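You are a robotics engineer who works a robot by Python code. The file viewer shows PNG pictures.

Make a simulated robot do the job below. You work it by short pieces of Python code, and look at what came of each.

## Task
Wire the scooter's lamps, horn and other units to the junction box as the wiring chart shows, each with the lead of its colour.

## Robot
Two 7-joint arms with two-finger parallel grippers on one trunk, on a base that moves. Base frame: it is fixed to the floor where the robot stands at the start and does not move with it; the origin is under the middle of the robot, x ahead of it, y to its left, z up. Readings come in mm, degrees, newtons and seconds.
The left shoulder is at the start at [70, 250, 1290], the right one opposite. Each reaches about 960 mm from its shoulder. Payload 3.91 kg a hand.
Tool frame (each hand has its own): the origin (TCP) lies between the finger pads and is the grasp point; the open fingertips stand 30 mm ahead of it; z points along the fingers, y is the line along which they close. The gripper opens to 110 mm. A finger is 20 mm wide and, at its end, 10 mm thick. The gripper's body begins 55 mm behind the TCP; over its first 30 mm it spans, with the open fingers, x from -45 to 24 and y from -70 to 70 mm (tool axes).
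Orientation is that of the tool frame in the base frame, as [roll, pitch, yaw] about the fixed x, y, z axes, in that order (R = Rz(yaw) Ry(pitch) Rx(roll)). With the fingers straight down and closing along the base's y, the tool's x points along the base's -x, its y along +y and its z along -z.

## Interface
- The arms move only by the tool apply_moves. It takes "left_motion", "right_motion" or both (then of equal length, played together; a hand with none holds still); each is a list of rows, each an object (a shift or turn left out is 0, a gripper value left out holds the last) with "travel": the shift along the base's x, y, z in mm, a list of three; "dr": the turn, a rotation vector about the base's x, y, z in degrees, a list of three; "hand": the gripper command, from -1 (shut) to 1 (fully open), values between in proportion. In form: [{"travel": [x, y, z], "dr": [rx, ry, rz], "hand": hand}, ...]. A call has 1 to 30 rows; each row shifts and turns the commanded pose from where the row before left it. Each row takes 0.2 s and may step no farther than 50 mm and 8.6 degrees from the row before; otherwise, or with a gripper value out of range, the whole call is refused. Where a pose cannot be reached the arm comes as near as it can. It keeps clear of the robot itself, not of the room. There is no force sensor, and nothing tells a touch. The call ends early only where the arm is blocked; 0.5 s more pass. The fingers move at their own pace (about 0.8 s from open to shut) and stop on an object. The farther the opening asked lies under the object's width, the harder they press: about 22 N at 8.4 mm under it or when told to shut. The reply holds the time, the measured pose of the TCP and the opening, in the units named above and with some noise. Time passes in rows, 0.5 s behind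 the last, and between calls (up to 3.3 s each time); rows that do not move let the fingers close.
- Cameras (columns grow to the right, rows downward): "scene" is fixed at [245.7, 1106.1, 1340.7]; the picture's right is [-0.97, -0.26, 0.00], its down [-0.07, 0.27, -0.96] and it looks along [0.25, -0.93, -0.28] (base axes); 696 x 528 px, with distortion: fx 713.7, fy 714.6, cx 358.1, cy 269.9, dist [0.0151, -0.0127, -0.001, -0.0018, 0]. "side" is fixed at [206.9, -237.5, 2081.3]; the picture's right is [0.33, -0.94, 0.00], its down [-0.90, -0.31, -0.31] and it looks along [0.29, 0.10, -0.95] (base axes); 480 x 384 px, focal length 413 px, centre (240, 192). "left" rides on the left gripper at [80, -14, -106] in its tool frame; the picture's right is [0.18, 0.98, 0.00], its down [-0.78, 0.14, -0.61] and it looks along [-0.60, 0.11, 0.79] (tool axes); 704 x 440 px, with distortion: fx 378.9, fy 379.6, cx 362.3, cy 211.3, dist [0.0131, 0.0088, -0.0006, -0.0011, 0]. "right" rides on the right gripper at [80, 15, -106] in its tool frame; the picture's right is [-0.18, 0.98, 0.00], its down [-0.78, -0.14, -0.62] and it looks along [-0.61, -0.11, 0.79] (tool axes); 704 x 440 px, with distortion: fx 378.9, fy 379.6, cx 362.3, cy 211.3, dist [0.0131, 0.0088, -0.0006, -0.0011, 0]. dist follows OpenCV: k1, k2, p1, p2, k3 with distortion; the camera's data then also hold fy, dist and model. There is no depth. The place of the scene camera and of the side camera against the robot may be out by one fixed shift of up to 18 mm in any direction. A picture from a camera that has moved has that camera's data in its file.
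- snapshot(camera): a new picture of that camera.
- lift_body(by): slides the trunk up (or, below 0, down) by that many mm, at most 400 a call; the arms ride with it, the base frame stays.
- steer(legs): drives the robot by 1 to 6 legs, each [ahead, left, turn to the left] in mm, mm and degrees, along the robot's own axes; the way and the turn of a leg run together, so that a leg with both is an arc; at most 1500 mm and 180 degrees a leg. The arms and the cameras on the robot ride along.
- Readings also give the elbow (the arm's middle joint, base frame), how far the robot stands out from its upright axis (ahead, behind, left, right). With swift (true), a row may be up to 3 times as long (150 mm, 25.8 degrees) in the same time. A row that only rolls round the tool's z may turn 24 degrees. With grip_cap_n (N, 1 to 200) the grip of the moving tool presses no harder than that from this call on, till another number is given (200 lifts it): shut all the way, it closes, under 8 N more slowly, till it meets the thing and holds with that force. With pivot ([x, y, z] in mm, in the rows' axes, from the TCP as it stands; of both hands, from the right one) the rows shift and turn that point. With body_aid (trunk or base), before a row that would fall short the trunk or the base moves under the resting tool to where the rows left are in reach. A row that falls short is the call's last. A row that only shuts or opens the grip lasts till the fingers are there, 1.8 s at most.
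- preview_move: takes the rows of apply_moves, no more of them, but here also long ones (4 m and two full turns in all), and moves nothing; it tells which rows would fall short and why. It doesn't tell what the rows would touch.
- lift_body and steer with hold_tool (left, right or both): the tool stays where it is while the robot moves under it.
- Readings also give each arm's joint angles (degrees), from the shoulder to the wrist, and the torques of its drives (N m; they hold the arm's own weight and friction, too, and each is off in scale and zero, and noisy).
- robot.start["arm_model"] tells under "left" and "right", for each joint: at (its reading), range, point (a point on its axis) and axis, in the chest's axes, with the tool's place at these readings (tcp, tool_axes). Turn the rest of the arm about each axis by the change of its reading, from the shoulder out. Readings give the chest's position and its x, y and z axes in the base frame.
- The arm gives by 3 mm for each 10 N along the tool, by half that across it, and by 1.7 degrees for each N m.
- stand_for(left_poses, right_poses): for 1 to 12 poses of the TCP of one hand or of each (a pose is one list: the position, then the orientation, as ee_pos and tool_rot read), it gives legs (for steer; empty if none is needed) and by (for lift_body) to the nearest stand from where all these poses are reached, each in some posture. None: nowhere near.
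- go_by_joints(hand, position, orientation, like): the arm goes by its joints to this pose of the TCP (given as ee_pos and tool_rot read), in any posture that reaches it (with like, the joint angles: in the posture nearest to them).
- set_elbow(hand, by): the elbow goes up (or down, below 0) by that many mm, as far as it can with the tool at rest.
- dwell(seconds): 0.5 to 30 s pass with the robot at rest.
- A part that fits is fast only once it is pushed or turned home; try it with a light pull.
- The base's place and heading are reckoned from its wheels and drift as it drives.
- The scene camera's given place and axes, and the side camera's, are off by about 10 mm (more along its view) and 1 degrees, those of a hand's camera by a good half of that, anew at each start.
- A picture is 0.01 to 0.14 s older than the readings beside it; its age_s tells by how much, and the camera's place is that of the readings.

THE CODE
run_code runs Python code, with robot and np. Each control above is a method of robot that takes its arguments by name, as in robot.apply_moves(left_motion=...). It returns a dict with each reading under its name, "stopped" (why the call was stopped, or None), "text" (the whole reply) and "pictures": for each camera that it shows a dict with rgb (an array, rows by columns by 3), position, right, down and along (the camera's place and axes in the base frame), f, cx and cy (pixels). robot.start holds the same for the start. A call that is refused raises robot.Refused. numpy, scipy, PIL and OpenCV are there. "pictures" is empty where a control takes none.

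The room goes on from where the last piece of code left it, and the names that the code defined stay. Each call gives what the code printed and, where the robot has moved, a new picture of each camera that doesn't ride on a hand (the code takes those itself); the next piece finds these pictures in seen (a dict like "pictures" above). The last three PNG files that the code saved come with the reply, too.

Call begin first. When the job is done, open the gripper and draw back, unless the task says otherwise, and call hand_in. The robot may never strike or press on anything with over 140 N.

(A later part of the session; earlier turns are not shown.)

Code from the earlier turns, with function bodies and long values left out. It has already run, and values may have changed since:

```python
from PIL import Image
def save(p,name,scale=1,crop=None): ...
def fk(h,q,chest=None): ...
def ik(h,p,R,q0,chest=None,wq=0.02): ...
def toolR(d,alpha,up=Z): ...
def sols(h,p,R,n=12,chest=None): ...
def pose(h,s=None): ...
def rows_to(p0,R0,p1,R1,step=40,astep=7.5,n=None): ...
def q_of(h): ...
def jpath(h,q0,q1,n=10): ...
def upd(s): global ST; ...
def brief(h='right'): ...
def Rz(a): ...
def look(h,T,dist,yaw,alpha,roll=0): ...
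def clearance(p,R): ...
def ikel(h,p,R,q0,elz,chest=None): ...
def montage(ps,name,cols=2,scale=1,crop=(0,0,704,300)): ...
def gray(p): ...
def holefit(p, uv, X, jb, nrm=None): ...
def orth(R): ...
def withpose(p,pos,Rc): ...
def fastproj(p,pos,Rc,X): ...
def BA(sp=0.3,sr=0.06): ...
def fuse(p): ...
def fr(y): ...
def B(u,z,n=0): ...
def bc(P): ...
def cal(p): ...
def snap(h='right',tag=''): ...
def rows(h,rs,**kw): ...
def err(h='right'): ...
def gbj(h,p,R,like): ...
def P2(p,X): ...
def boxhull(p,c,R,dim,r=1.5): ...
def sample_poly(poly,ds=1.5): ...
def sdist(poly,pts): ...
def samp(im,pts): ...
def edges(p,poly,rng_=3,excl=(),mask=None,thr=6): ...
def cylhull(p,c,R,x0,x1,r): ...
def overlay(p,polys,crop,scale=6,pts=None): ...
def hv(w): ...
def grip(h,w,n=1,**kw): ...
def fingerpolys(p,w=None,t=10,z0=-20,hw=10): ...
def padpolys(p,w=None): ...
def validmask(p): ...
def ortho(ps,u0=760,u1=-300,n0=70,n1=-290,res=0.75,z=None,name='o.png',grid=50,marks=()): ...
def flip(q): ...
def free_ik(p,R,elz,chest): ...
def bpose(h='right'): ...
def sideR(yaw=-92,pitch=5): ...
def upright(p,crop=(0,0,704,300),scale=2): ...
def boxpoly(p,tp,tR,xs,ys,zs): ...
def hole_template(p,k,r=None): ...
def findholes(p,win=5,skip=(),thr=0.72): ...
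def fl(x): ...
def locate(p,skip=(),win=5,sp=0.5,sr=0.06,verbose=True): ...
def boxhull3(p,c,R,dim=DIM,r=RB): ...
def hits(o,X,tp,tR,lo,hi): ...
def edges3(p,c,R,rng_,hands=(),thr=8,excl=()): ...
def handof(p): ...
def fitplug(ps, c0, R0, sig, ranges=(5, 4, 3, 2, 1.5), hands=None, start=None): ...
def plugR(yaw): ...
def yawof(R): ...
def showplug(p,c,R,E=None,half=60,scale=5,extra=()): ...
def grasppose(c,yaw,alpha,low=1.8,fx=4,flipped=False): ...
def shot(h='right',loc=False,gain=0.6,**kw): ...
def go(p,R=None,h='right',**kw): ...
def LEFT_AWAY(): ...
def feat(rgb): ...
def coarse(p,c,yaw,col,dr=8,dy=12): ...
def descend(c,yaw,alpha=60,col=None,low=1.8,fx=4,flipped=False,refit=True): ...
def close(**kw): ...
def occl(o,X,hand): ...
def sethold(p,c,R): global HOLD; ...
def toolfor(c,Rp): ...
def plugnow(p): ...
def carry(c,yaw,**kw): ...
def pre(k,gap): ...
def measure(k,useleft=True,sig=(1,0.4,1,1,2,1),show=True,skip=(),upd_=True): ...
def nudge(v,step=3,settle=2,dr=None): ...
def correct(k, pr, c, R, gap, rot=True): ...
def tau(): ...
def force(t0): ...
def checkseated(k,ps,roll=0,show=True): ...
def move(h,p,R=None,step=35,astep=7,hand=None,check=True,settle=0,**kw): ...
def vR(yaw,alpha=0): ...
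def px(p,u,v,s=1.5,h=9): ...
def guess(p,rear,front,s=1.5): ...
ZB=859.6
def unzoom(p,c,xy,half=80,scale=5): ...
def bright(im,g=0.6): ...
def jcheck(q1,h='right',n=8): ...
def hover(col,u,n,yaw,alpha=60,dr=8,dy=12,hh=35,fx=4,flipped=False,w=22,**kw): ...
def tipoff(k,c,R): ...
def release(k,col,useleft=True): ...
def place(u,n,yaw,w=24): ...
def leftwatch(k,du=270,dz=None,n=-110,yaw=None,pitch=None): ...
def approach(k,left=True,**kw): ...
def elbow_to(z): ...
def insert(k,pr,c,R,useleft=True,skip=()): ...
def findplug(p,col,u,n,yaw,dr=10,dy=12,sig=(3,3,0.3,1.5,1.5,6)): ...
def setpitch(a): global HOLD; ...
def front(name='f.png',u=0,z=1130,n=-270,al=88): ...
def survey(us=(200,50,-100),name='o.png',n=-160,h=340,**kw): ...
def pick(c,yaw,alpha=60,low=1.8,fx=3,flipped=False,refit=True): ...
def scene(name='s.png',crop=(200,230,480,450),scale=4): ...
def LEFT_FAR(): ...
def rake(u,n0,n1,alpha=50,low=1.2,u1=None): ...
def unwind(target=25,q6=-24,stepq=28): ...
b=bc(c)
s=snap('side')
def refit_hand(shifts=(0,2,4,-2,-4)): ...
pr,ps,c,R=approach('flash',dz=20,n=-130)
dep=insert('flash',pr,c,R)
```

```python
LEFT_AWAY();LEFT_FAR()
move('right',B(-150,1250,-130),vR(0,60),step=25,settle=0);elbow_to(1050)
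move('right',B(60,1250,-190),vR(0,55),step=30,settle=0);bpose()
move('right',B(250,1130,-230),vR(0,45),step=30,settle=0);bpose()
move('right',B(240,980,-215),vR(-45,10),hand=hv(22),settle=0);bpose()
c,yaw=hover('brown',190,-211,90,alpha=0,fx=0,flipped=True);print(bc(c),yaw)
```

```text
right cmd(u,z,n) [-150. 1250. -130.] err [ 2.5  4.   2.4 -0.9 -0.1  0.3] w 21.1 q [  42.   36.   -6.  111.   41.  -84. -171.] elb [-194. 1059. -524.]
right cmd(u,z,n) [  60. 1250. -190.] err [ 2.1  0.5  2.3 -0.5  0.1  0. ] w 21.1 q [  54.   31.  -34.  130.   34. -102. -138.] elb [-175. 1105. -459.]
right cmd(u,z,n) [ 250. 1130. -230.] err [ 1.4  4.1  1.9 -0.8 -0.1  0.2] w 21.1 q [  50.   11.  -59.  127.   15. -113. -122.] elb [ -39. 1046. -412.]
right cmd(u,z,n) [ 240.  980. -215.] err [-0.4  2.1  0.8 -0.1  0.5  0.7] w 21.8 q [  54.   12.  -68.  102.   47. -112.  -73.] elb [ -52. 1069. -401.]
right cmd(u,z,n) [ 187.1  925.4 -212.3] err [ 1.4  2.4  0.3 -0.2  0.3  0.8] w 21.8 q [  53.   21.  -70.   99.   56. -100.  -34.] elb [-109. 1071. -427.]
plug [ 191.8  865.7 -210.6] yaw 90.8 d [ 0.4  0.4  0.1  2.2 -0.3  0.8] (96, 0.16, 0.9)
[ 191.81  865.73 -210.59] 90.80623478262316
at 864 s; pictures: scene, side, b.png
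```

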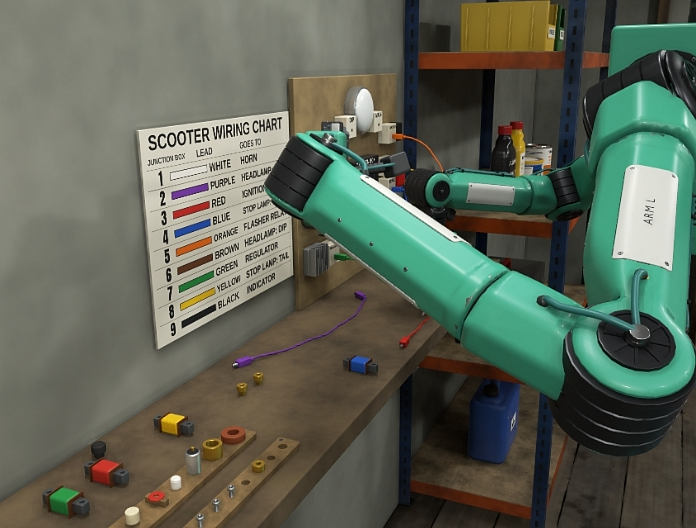

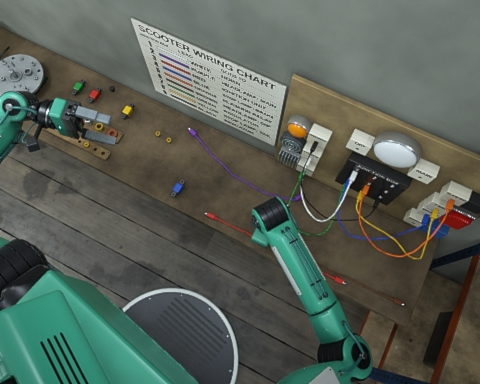

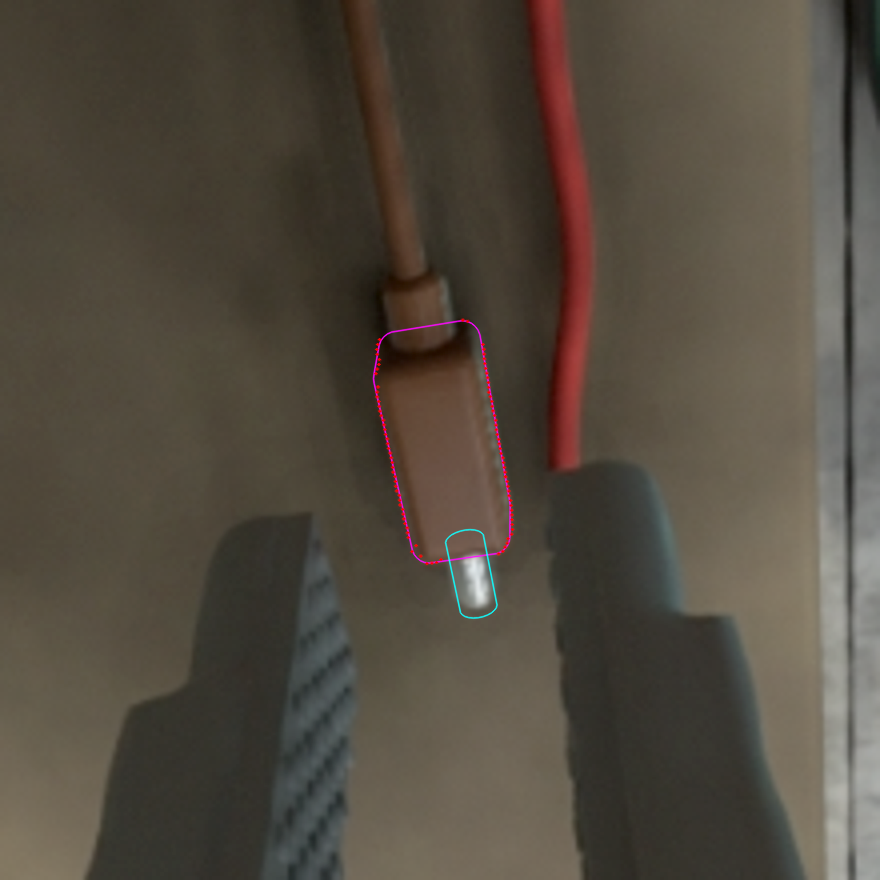

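```python
c,yaw=pick(c,yaw,alpha=0,low=5.3,fx=0,flipped=True)
b=bc(c);carry(B(b[0]+10,ZB+28,b[2]+4),yaw,step=10,settle=0)
carry(B(270,ZB+28,-180),70,step=12,astep=5,settle=0)
carry(B(285,ZB+24,-135),28,step=12,astep=5,settle=1);bpose()
p=place(285,-135,28)
```

```text
refit [-0.2  0.2 -0.1  0.1  1.8  0.5] (87, 0.16, 0.87)
at grasp: off [ 1.4 -0.8  0.1]
width 11.0
in hand [-0.1  0.3 -0.1  0.2  0.1  1.2] (53, 0.24, 0.81)
hold [-0.75  0.47 28.92] pitch -179.8
right cmd(u,z,n) [ 281.2  911.3 -137.5] err [2.4 3.  1.3 0.3 0.3 0.5] w 11.0 q [  50.    2.  -62.   77.   45. -101.   19.] elb [  21. 1044. -394.]
at 875 s; pictures: scene, side, b.png, a.png
```

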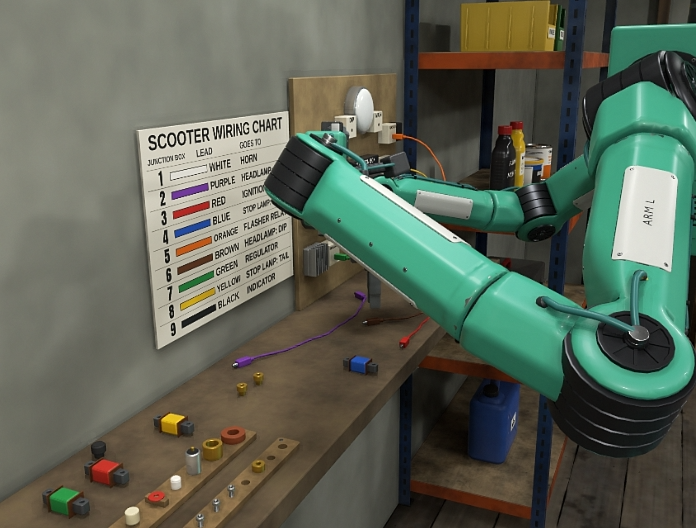

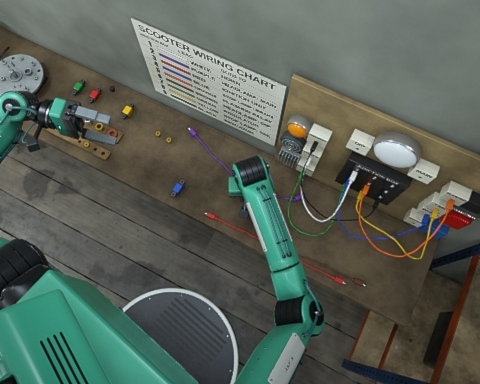

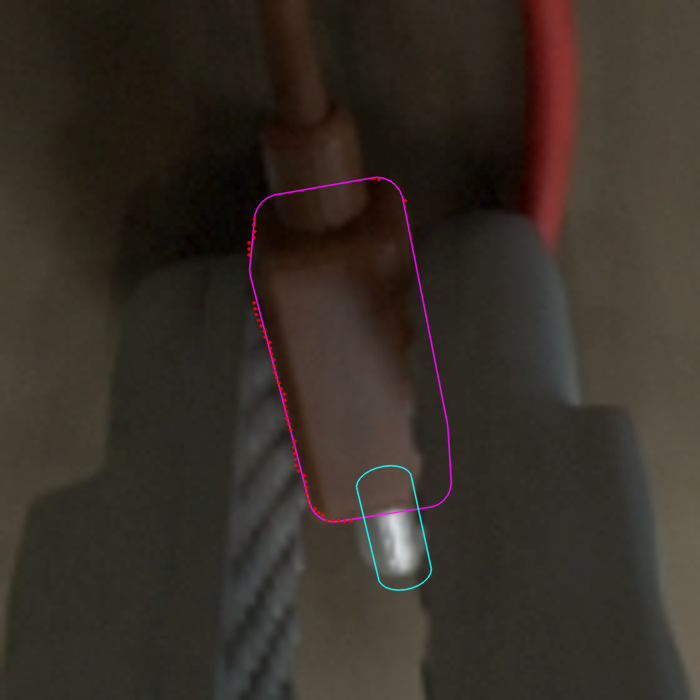

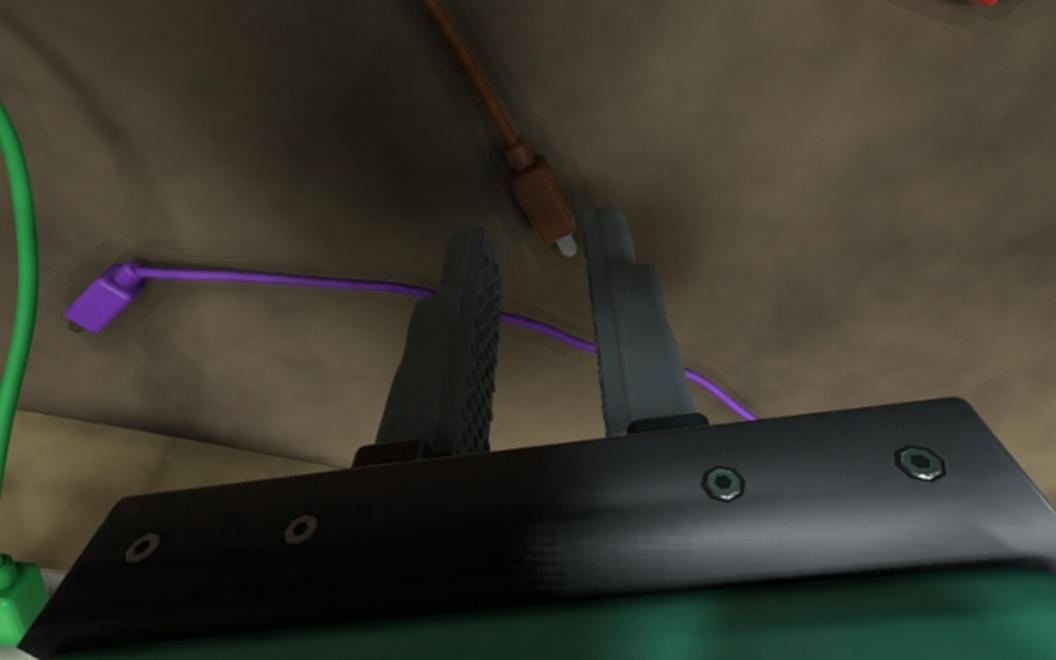

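```python
c,Rp,E=findplug(p,'brown',286,-134,44,10,15);b=bc(c);y0=yawof(Rp)
move('right',B(280,990,-190),vR(-80,0),hand=hv(22),settle=0)
move('right',B(270,970,-190),vR(10,45),settle=0);bpose()
c,yaw=hover('brown',b[0],b[2],y0,alpha=60,fx=3);print(bc(c),yaw)
```

```text
plug [ 286.9  865.7 -133.4] yaw 44.2 d [ 0.5  0.2  0.1  0.3 -0.3  3.2] (78, 0.18, 0.86)
move err right [-0.1  3.4  2.  -0.5 -0.1  0.9]
right cmd(u,z,n) [ 270.  970. -190.] err [ 1.9  2.5  1.6 -0.8 -0.2  0.4] w 22.3 q [  76.   19. -106.  114.   22.  -72.  -91.] elb [-107. 1190. -361.]
right cmd(u,z,n) [ 257.4  918.4 -163.7] err [ 1.1  2.1  2.9 -0.4 -0.2  0.5] w 22.3 q [  71.   30. -110.  104.   -2.  -24. -102.] elb [-166. 1166. -414.]
plug [ 285.8  865.4 -135.6] yaw 43.6 d [ 0.9 -0.1 -0.2  3.4  0.7  3.3] (89, 0.31, 0.65)
[ 285.79  865.41 -135.63] 43.56905005774187
at 882 s; pictures: scene, side, b.png
```

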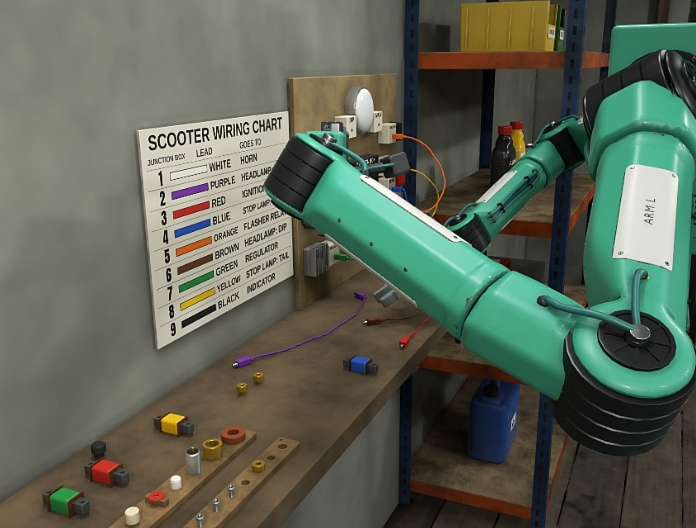

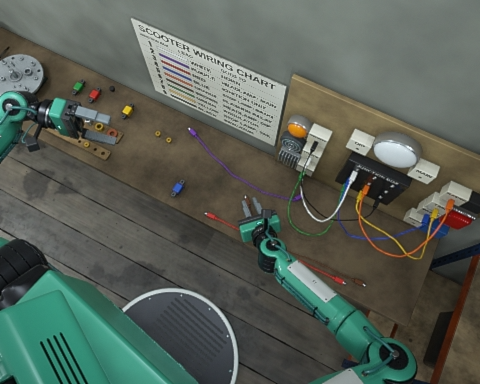

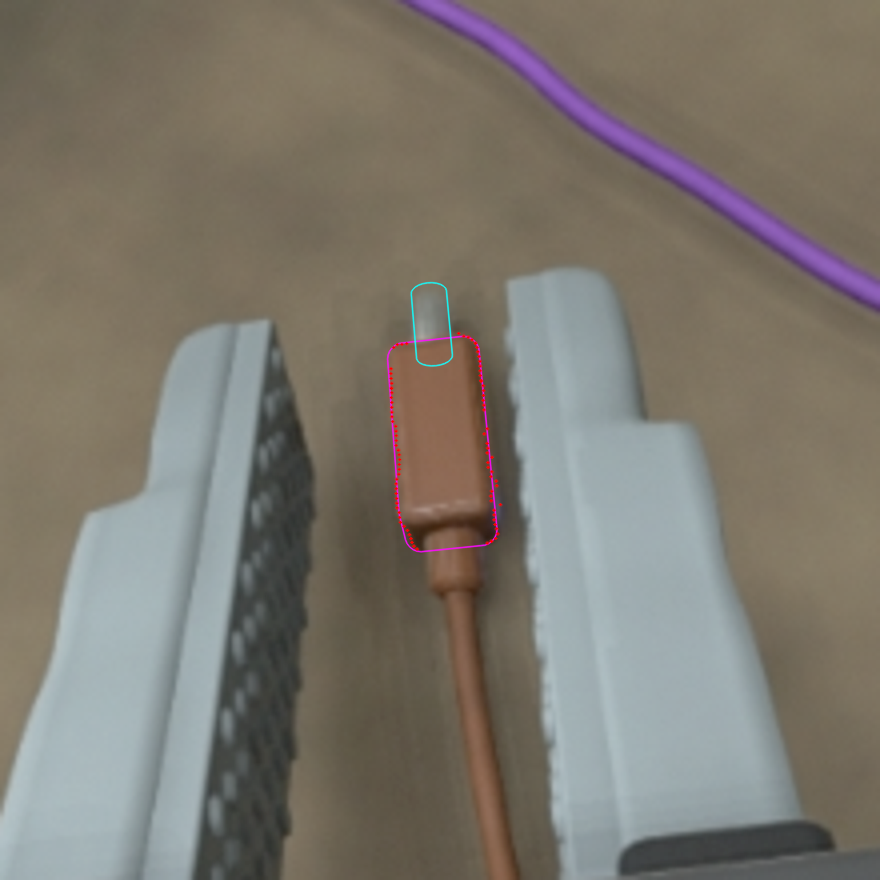

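```python
c,yaw=pick(c,yaw)
b=bc(c);carry(B(b[0]+15,ZB+50,b[2]),yaw,step=12,settle=0)
carry(B(420,1000,-120),45,step=18,astep=5,settle=0);bpose()
carry(B(450,1120,-110),45,step=18,astep=5,settle=1);bpose()
s=snap('side');save(s,'a.png',4,(170,130,450,310))
```

```text
refit [ 0.6  0.4 -0.1  1.8  1.   2.6] (108, 0.36, 0.65)
at grasp: off [-0.4 -0.8 -1.4]
width 11.0
in hand [-0.1 -0.3  0.1  0.3 -0.1  0.1] (53, 0.43, 0.57)
hold [-4.17  0.48 29.51] pitch 59.7
right cmd(u,z,n) [ 402.2 1017.1 -138.2] err [ 2.3  2.5  1.4 -0.4 -0.2  0.6] w 11.0 q [  84.   10. -111.  100.   14.  -34.  -99.] elb [ -54. 1249. -327.]
right cmd(u,z,n) [ 432.2 1137.1 -128.2] err [ 2.8  1.3  1.7 -0.3 -0.2 -0. ] w 11.0 q [ 100.    6. -109.  102.   32.  -35. -101.] elb [ -31. 1353. -322.]
at 891 s; pictures: scene, side, b.png, a.png
```

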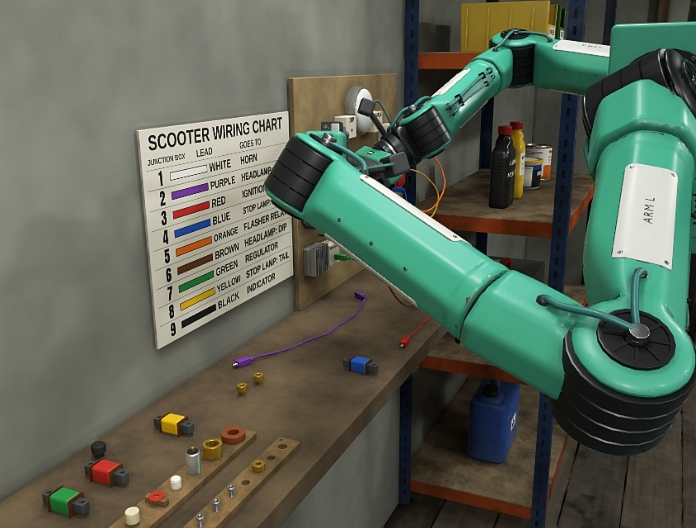

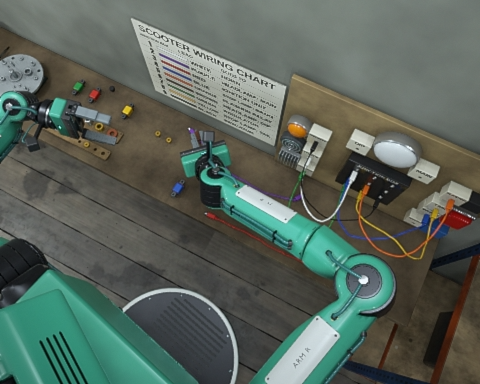

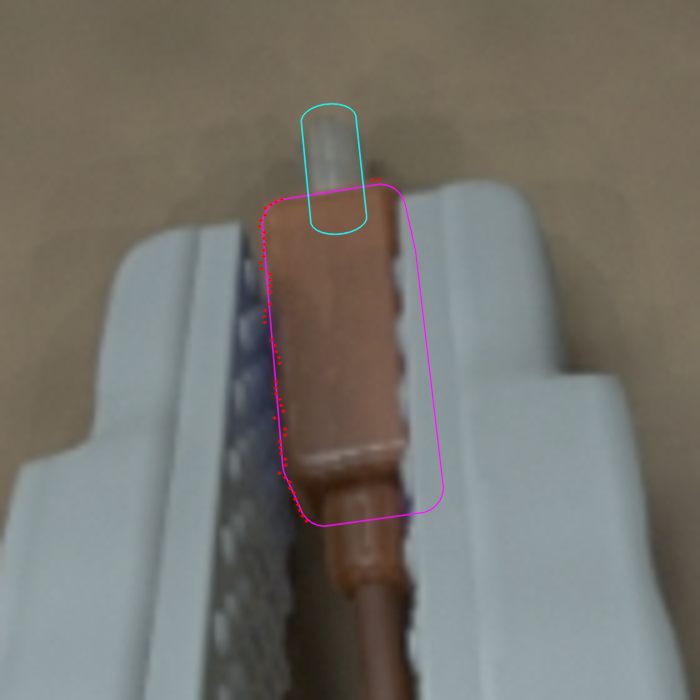

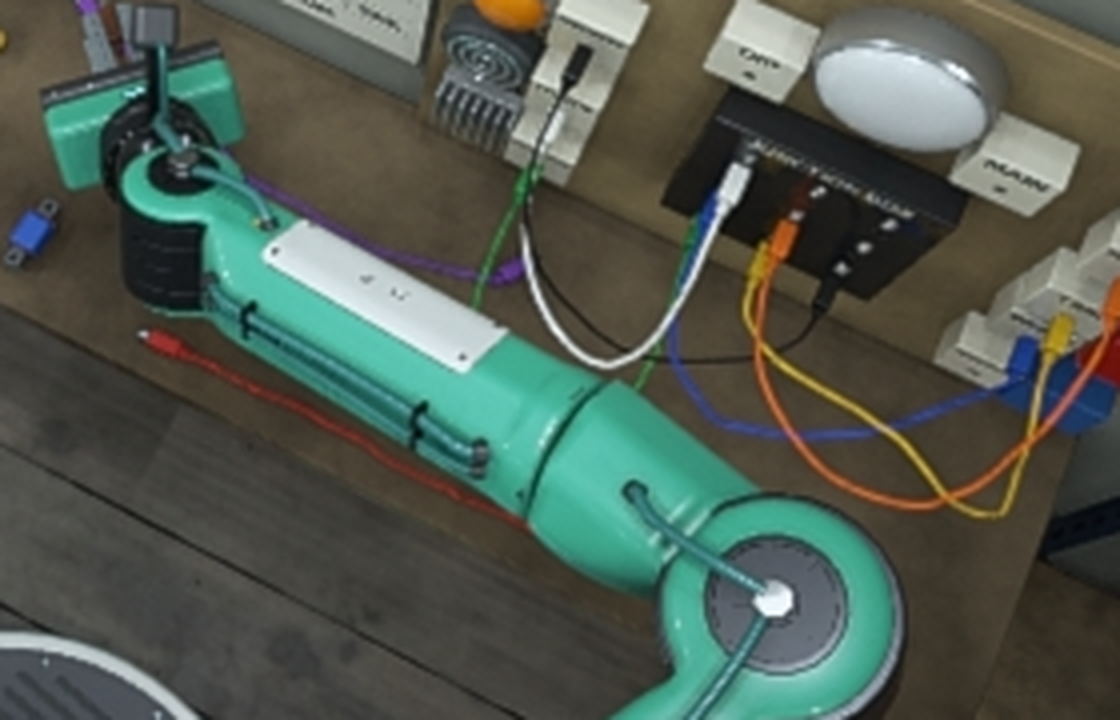

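```python
carry(B(440,1195,-100),30,step=15,astep=4,settle=1);elbow_to(1100)
s=snap('side');save(s,'a.png',4,(170,130,450,310));scene()
```

```text
right cmd(u,z,n) [ 427.1 1212.1 -121.8] err [ 1.5  1.2  0.6 -0.6 -0.2  0.3] w 11.0 q [  58.   -5.  -57.  103.   21.  -80. -145.] elb [  60. 1092. -357.]
at 895 s; pictures: scene, side, a.png, s.png
```

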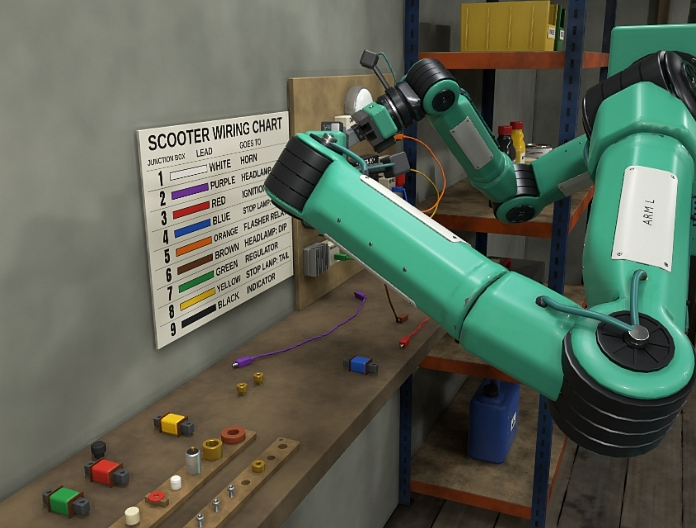

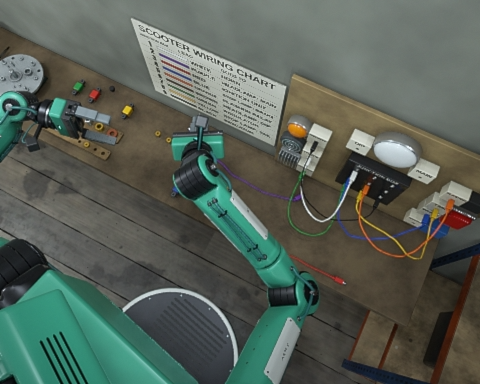

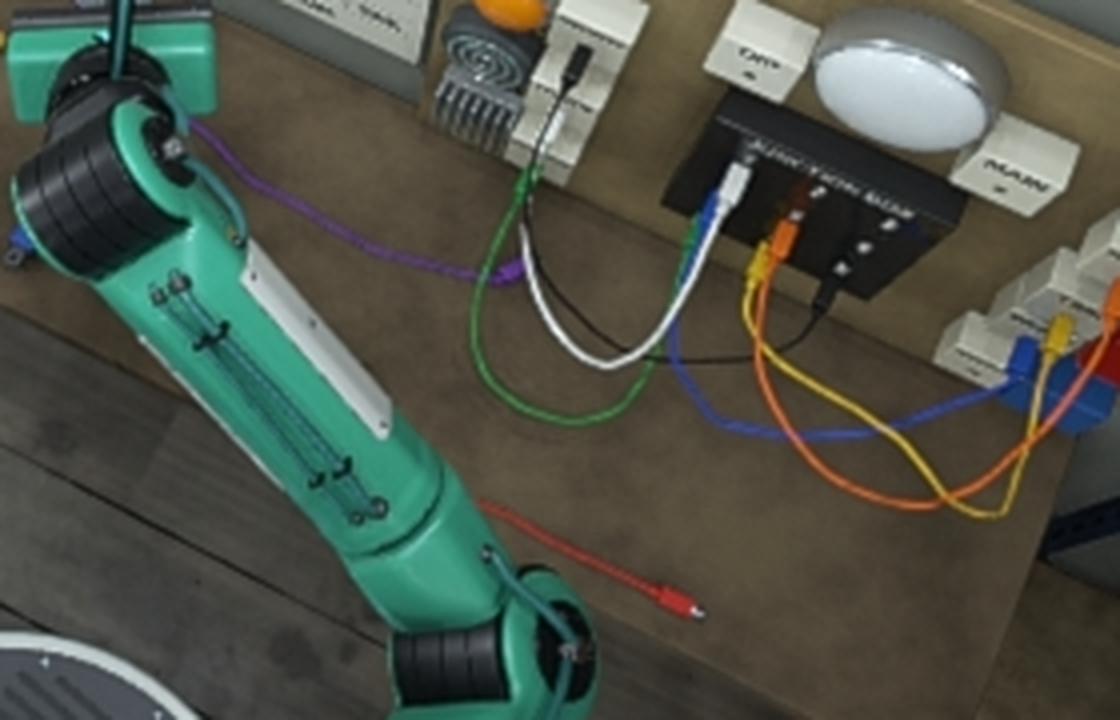

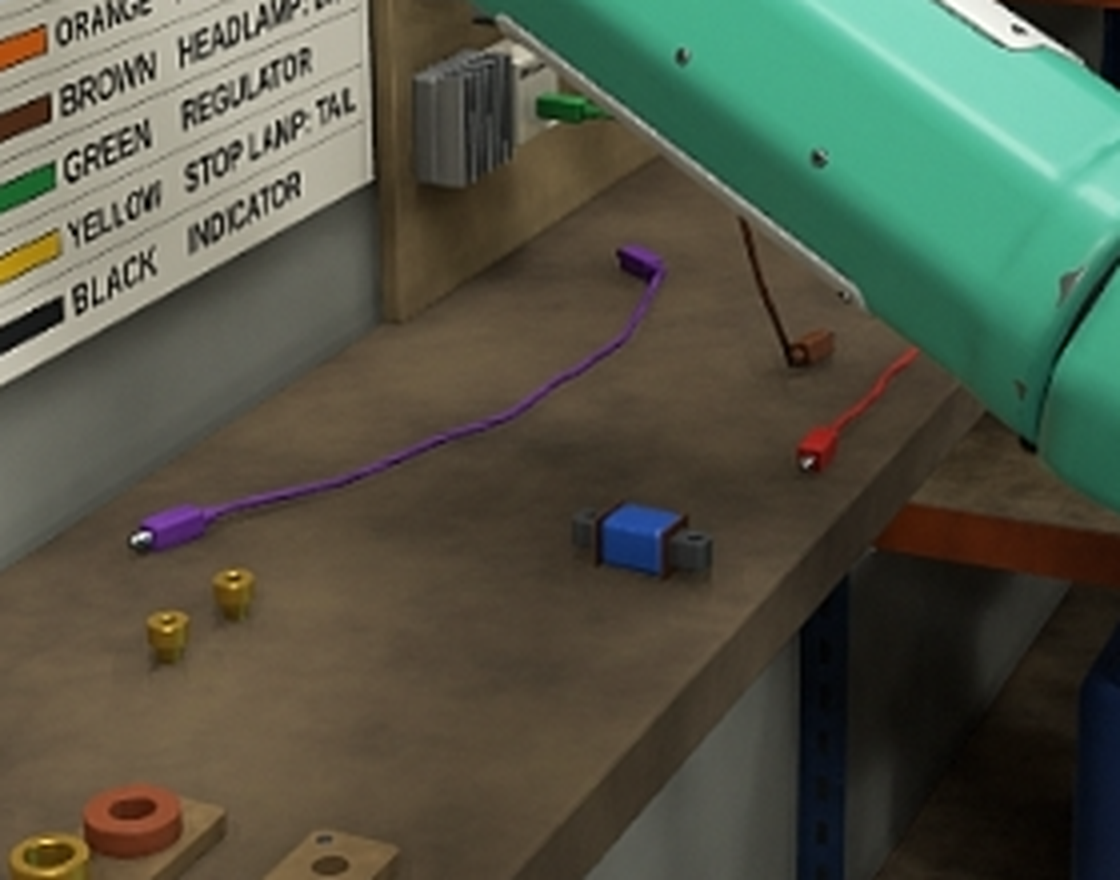

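```python
carry(B(330,1160,-150),10,step=20,astep=5,settle=0);bpose()
carry(B(200,1140,-195),0,step=20,astep=5,settle=1);elbow_to(1060)
carry(B(60,1120,-195),0,step=20,astep=5,settle=1);elbow_to(1060)
refit_hand()
carry(B(-48,1105,-150),0,step=20,settle=0);bpose()
LEFT_AWAY()
carry(B(-48,1075,-75),0,step=15,settle=0)
pr,ps,c,R=approach('6',dz=70,n=-110)
```

```text
right cmd(u,z,n) [ 324.8 1177.1 -174.3] err [ 0.8  0.9  1.4 -0.4 -0.1  0.4] w 11.0 q [  51.    4.  -59.  119.    6.  -96. -132.] elb [   6. 1049. -394.]
right cmd(u,z,n) [ 198.9 1157.1 -219.6] err [ 3.6  1.5  0.8 -0.6 -0.   0.4] w 11.0 q [  49.   21.  -59.  133.    7. -101. -124.] elb [-107. 1054. -440.]
right cmd(u,z,n) [  58.9 1137.1 -219.6] err [ 1.7  2.1  0.7 -0.6 -0.   0.4] w 11.0 q [  42.   45.  -47.  136.   19.  -82. -127.] elb [-228. 1080. -562.]
0 [ 0.3 -0.  -0.   0.1 -0.1  0.7] (53, 0.15, 0.83)
2 [-1.7 -0.  -0.1  0.2 -0.1  0.7] (53, 0.16, 0.87)
4 [ 0.6  0.   0.  -0.1 -0.3  1. ] (39, 0.21, 0.79)
-2 [ 2.2 -0.1  0.   0.1 -0.1  0.7] (53, 0.15, 0.83)
-4 [-0.5 -0.1  0.   0.1 -0.2  0.1] (42, 0.23, 0.83)
hold [-4.09  0.64 29.81] pitch 59.6
right cmd(u,z,n) [ -49.2 1122.4 -174.9] err [ 1.8  1.3  1.1 -0.5 -0.1  0.4] w 11.0 q [  40.   57.  -42.  125.   29.  -61. -133.] elb [-274. 1123. -616.]
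right cmd(u,z,n) [ -49.2 1063.1  -69.9] err [ 0.5  2.2  1.8 -0.5 -0.1  0.5] w 11.0 q [  43.   44.  -46.  105.   25.  -54. -140.] elb [-227. 1084. -550.]
locate {'6': 0.02, 'ign': 0.01} shift [ 0.   -0.26 -0.12  0.01  0.   -0.01]
left cmd(u,z,n) [ 290.  1115.7 -110. ] err [-0.2 -0.2 -0.7  0.2  0.2 -0. ] w 109.8 q [  37.   34.  -35.   99.  -67.   53. -149.] elb [ 731. 1032. -344.]
6: tip off u 0.14 z 0.36 n -6.98 | yaw -0.1 pitch 0.1 | d [-0.2  0.4  0.1 -0.1  0.1 -0.5] (59, 0.29, 0.66) [45, 14] holes [3, 1]
at 913 s; pictures: scene, side, b.png, m.png, a.png
```

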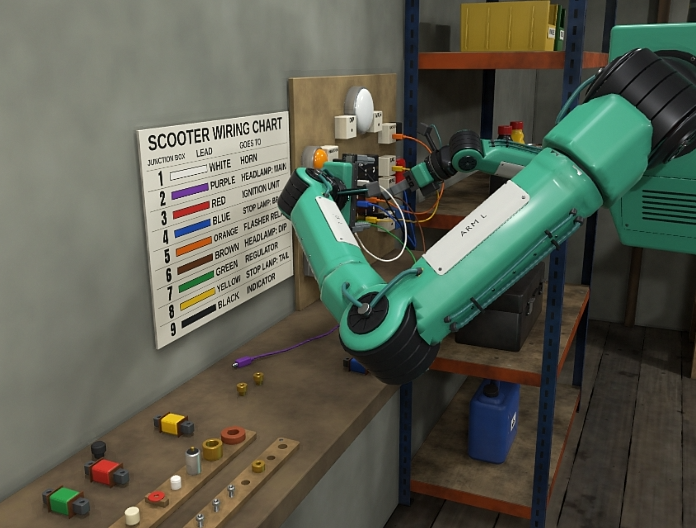

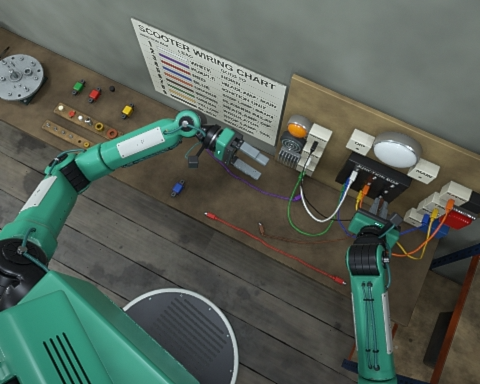

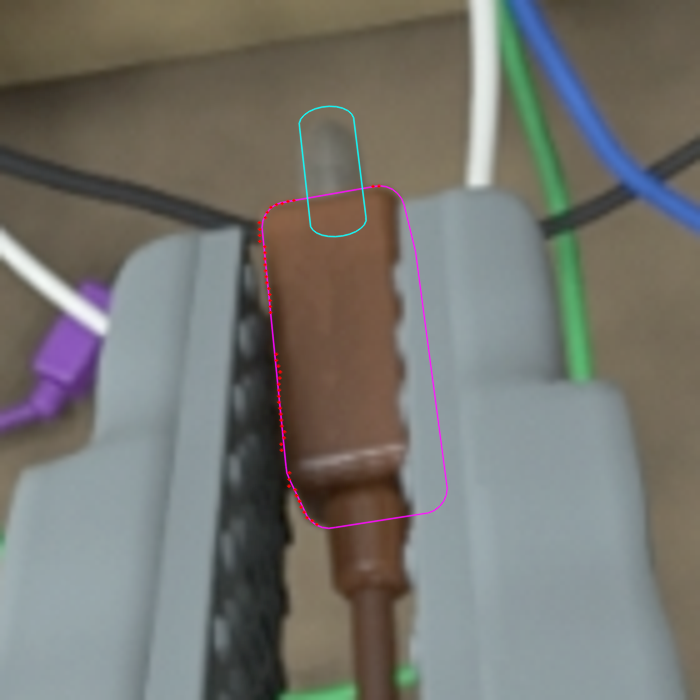

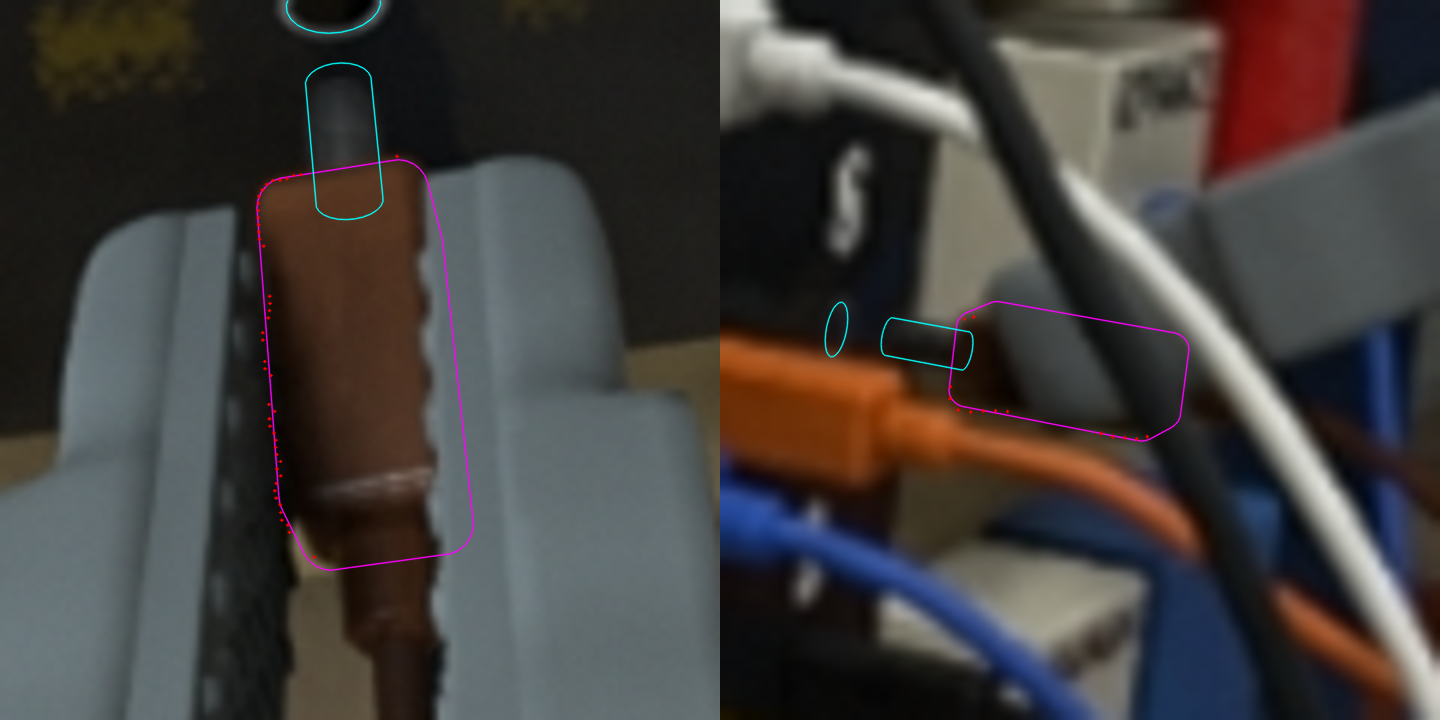

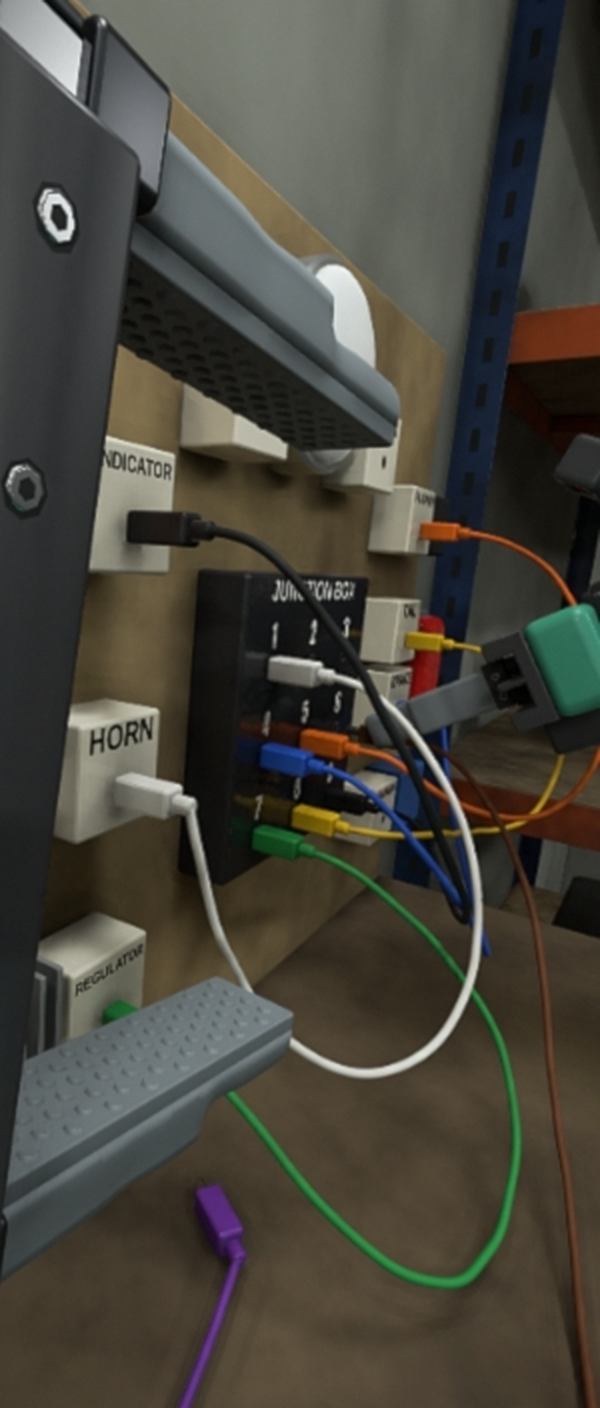

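```python
dep=insert('6',pr,c,R);print('depth',dep)
Image.open('m.png').save('b.png')
if dep>8.8: release('6','brown')
```

```text
hold [-4.06  0.2  29.57] pitch 59.7
6: tip off u 0.02 z -1.06 n -2.04 | yaw 0.4 pitch 0.1 | d [ 0.4  0.2 -0.3 -0.6 -0.   0. ] (53, 0.29, 0.72) [38, 15] holes [3, 1]
6: tip off u -0.16 z -0.82 n -2.80 | yaw -0.2 pitch 0.1 | d [-0.   0.4  0.  -0.1  0.  -0.6] (55, 0.23, 0.75) [41, 14] holes [3, 1]
6: tip off u -0.07 z -0.04 n -2.86 | yaw -0.2 pitch -0.0 | d [-0.   0.4  0.  -0.2  0.1 -0.6] (53, 0.18, 0.75) [39, 14] holes [3, 1]
6: tip off u 0.12 z 0.06 n 3.33 | yaw -0.3 pitch -0.2 | d [-0.2  0.5  0.1 -0.1  0.1 -0.7] (46, 0.3, 0.78) [34, 12] holes [2, 1]
   F [ 1.4 -1.   6.8]
move err right [-5.1  3.5  2.1 -0.5  0.4  0.4]
6: tip off u 0.04 z 0.12 n 10.30 | yaw -0.0 pitch -0.5 | d [ 0.1  0.4  0.1 -0.3  0.1 -0.5] (52, 0.23, 0.75) [43, 9] holes [2, 1]
   F [-0.2 -1.8 18. ]
move err right [ 2.6  2.5  1.7 -0.5 -0.1  0.4]
6: tip off u 0.13 z -0.64 n 10.81 | yaw -0.1 pitch -0.1 | d [ 0.6  0.4 -0.6 -0.4  0.2 -0.5] (55, 0.26, 0.84) [42, 13] holes [2, 1]
   pull F [ 0.5  0.4 -5.1]
move err right [-3.3  3.3  2.  -0.5  0.4  0.5]
6: tip off u 0.17 z -0.00 n 10.25 | yaw 0.2 pitch -0.4 | d [ 0.2  0.4 -0.1 -0.1  0.1 -0.3] (38, 0.28, 0.63) [26, 12] holes [2, 1]
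   F [ 0.1 -0.8 12. ]
depth 10.274253249505254
6 seat gap -0.12 d [ 0.1  0.  -0.1 -1.  -0.9  0.9] (131, 0.19, 0.89)
at 925 s; pictures: scene, side, b.png, a.png, m.png
```

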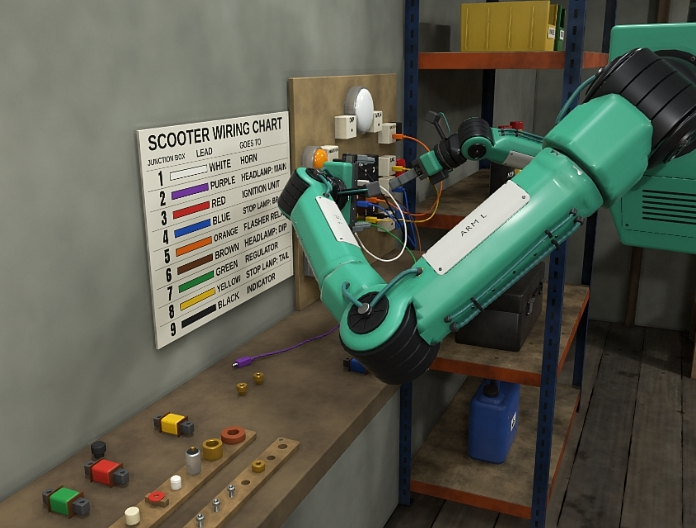

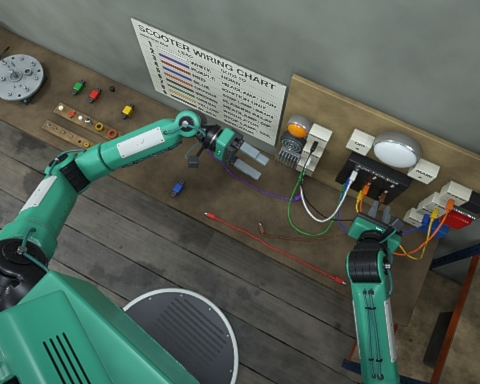

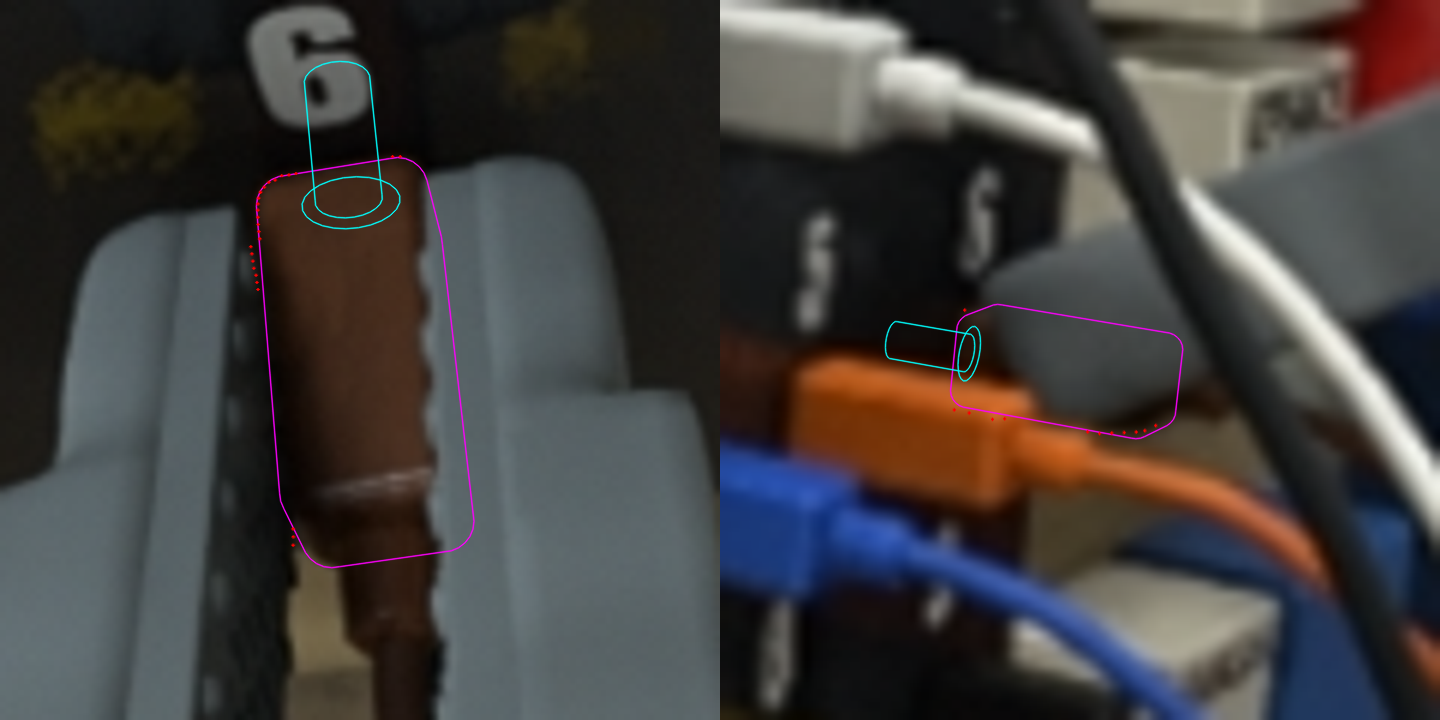

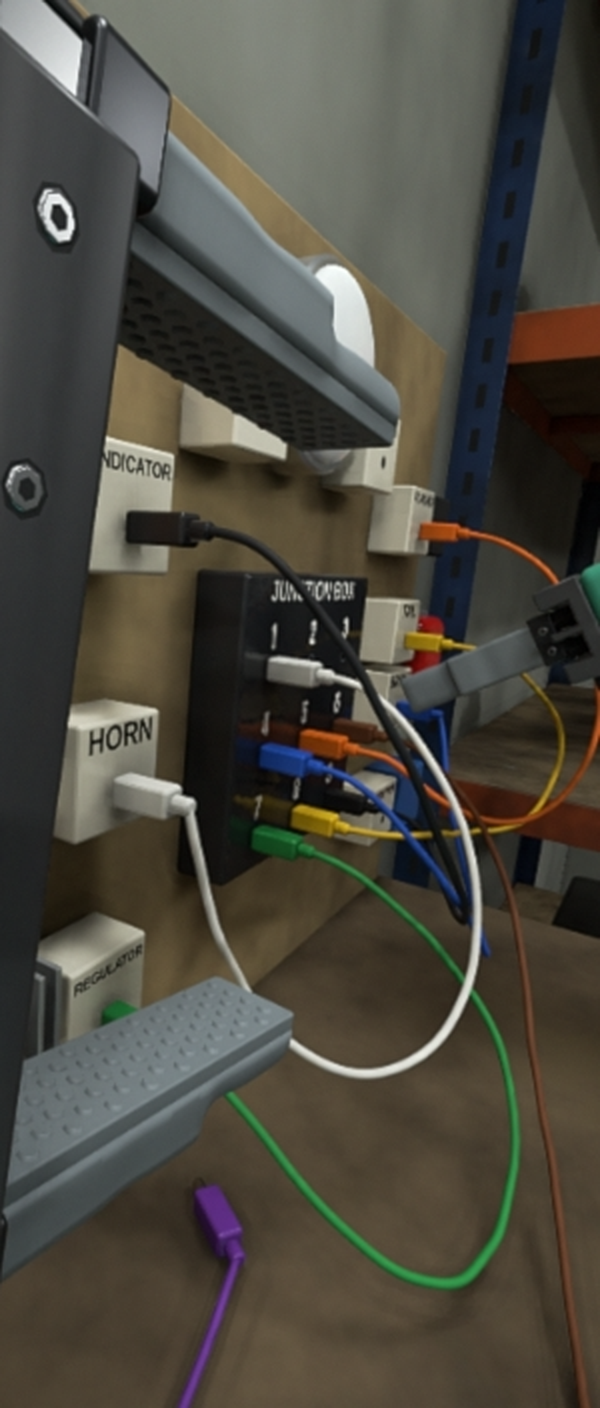

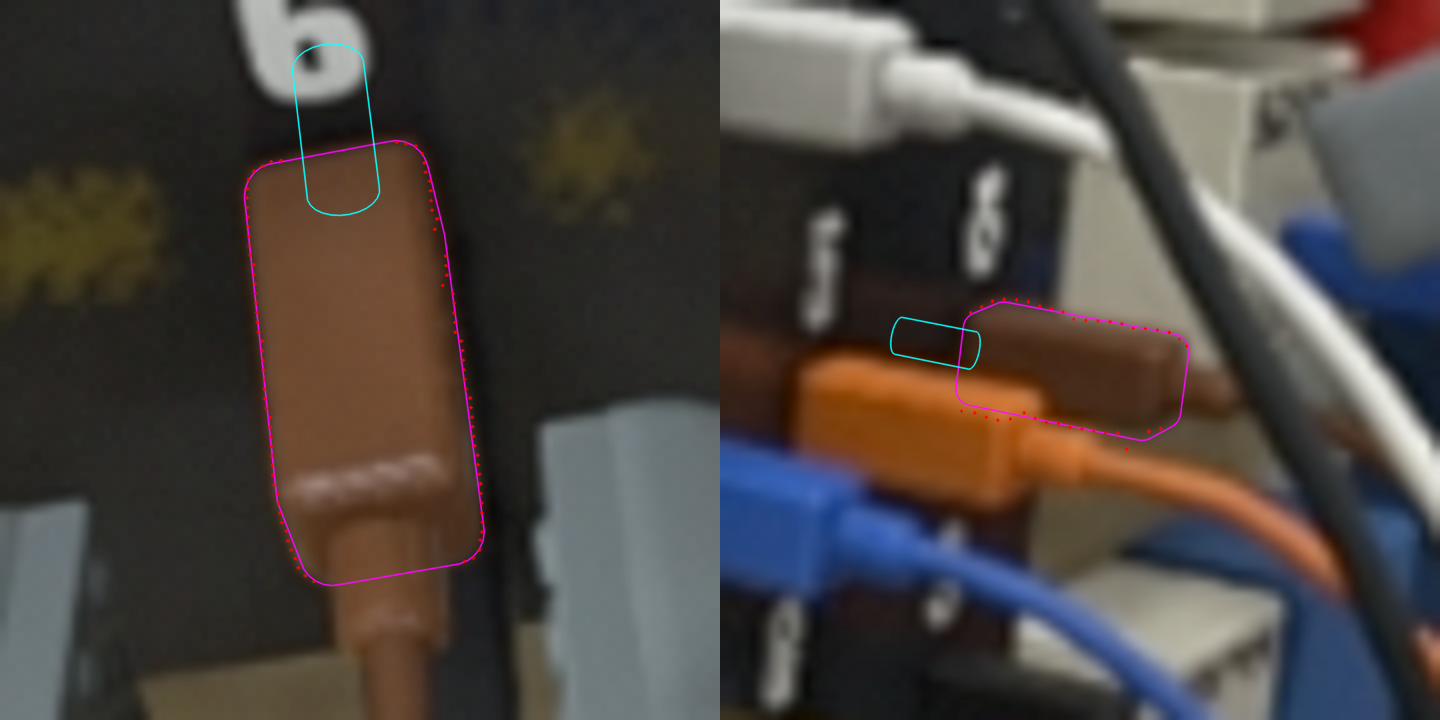

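```python
LEFT_AWAY();LEFT_FAR()
move('right',B(-40,1130,-190),vR(0,60),step=25,settle=0)
move('right',B(100,1110,-240),vR(0,55),step=30,settle=0)
p_,R_=look('right',B(220,860,-170),300,0,45,0);move('right',p_,R_,hand=1,settle=1);bpose();p=shot();ortho([p],u0=450,u1=0,n0=-50,n1=-290,res=0.4)
save(p,'a.png',1.5)
```

```text
right cmd(u,z,n) [ 211.2 1009.6 -253.5] err [ 0.5  1.6  2.5 -0.6 -0.1  0.2] w 110.1 q [  37.   23.  -65.  129.    5.  -97. -121.] elb [-103.  999. -505.]
at 934 s; pictures: scene, side, o.png, a.png
```

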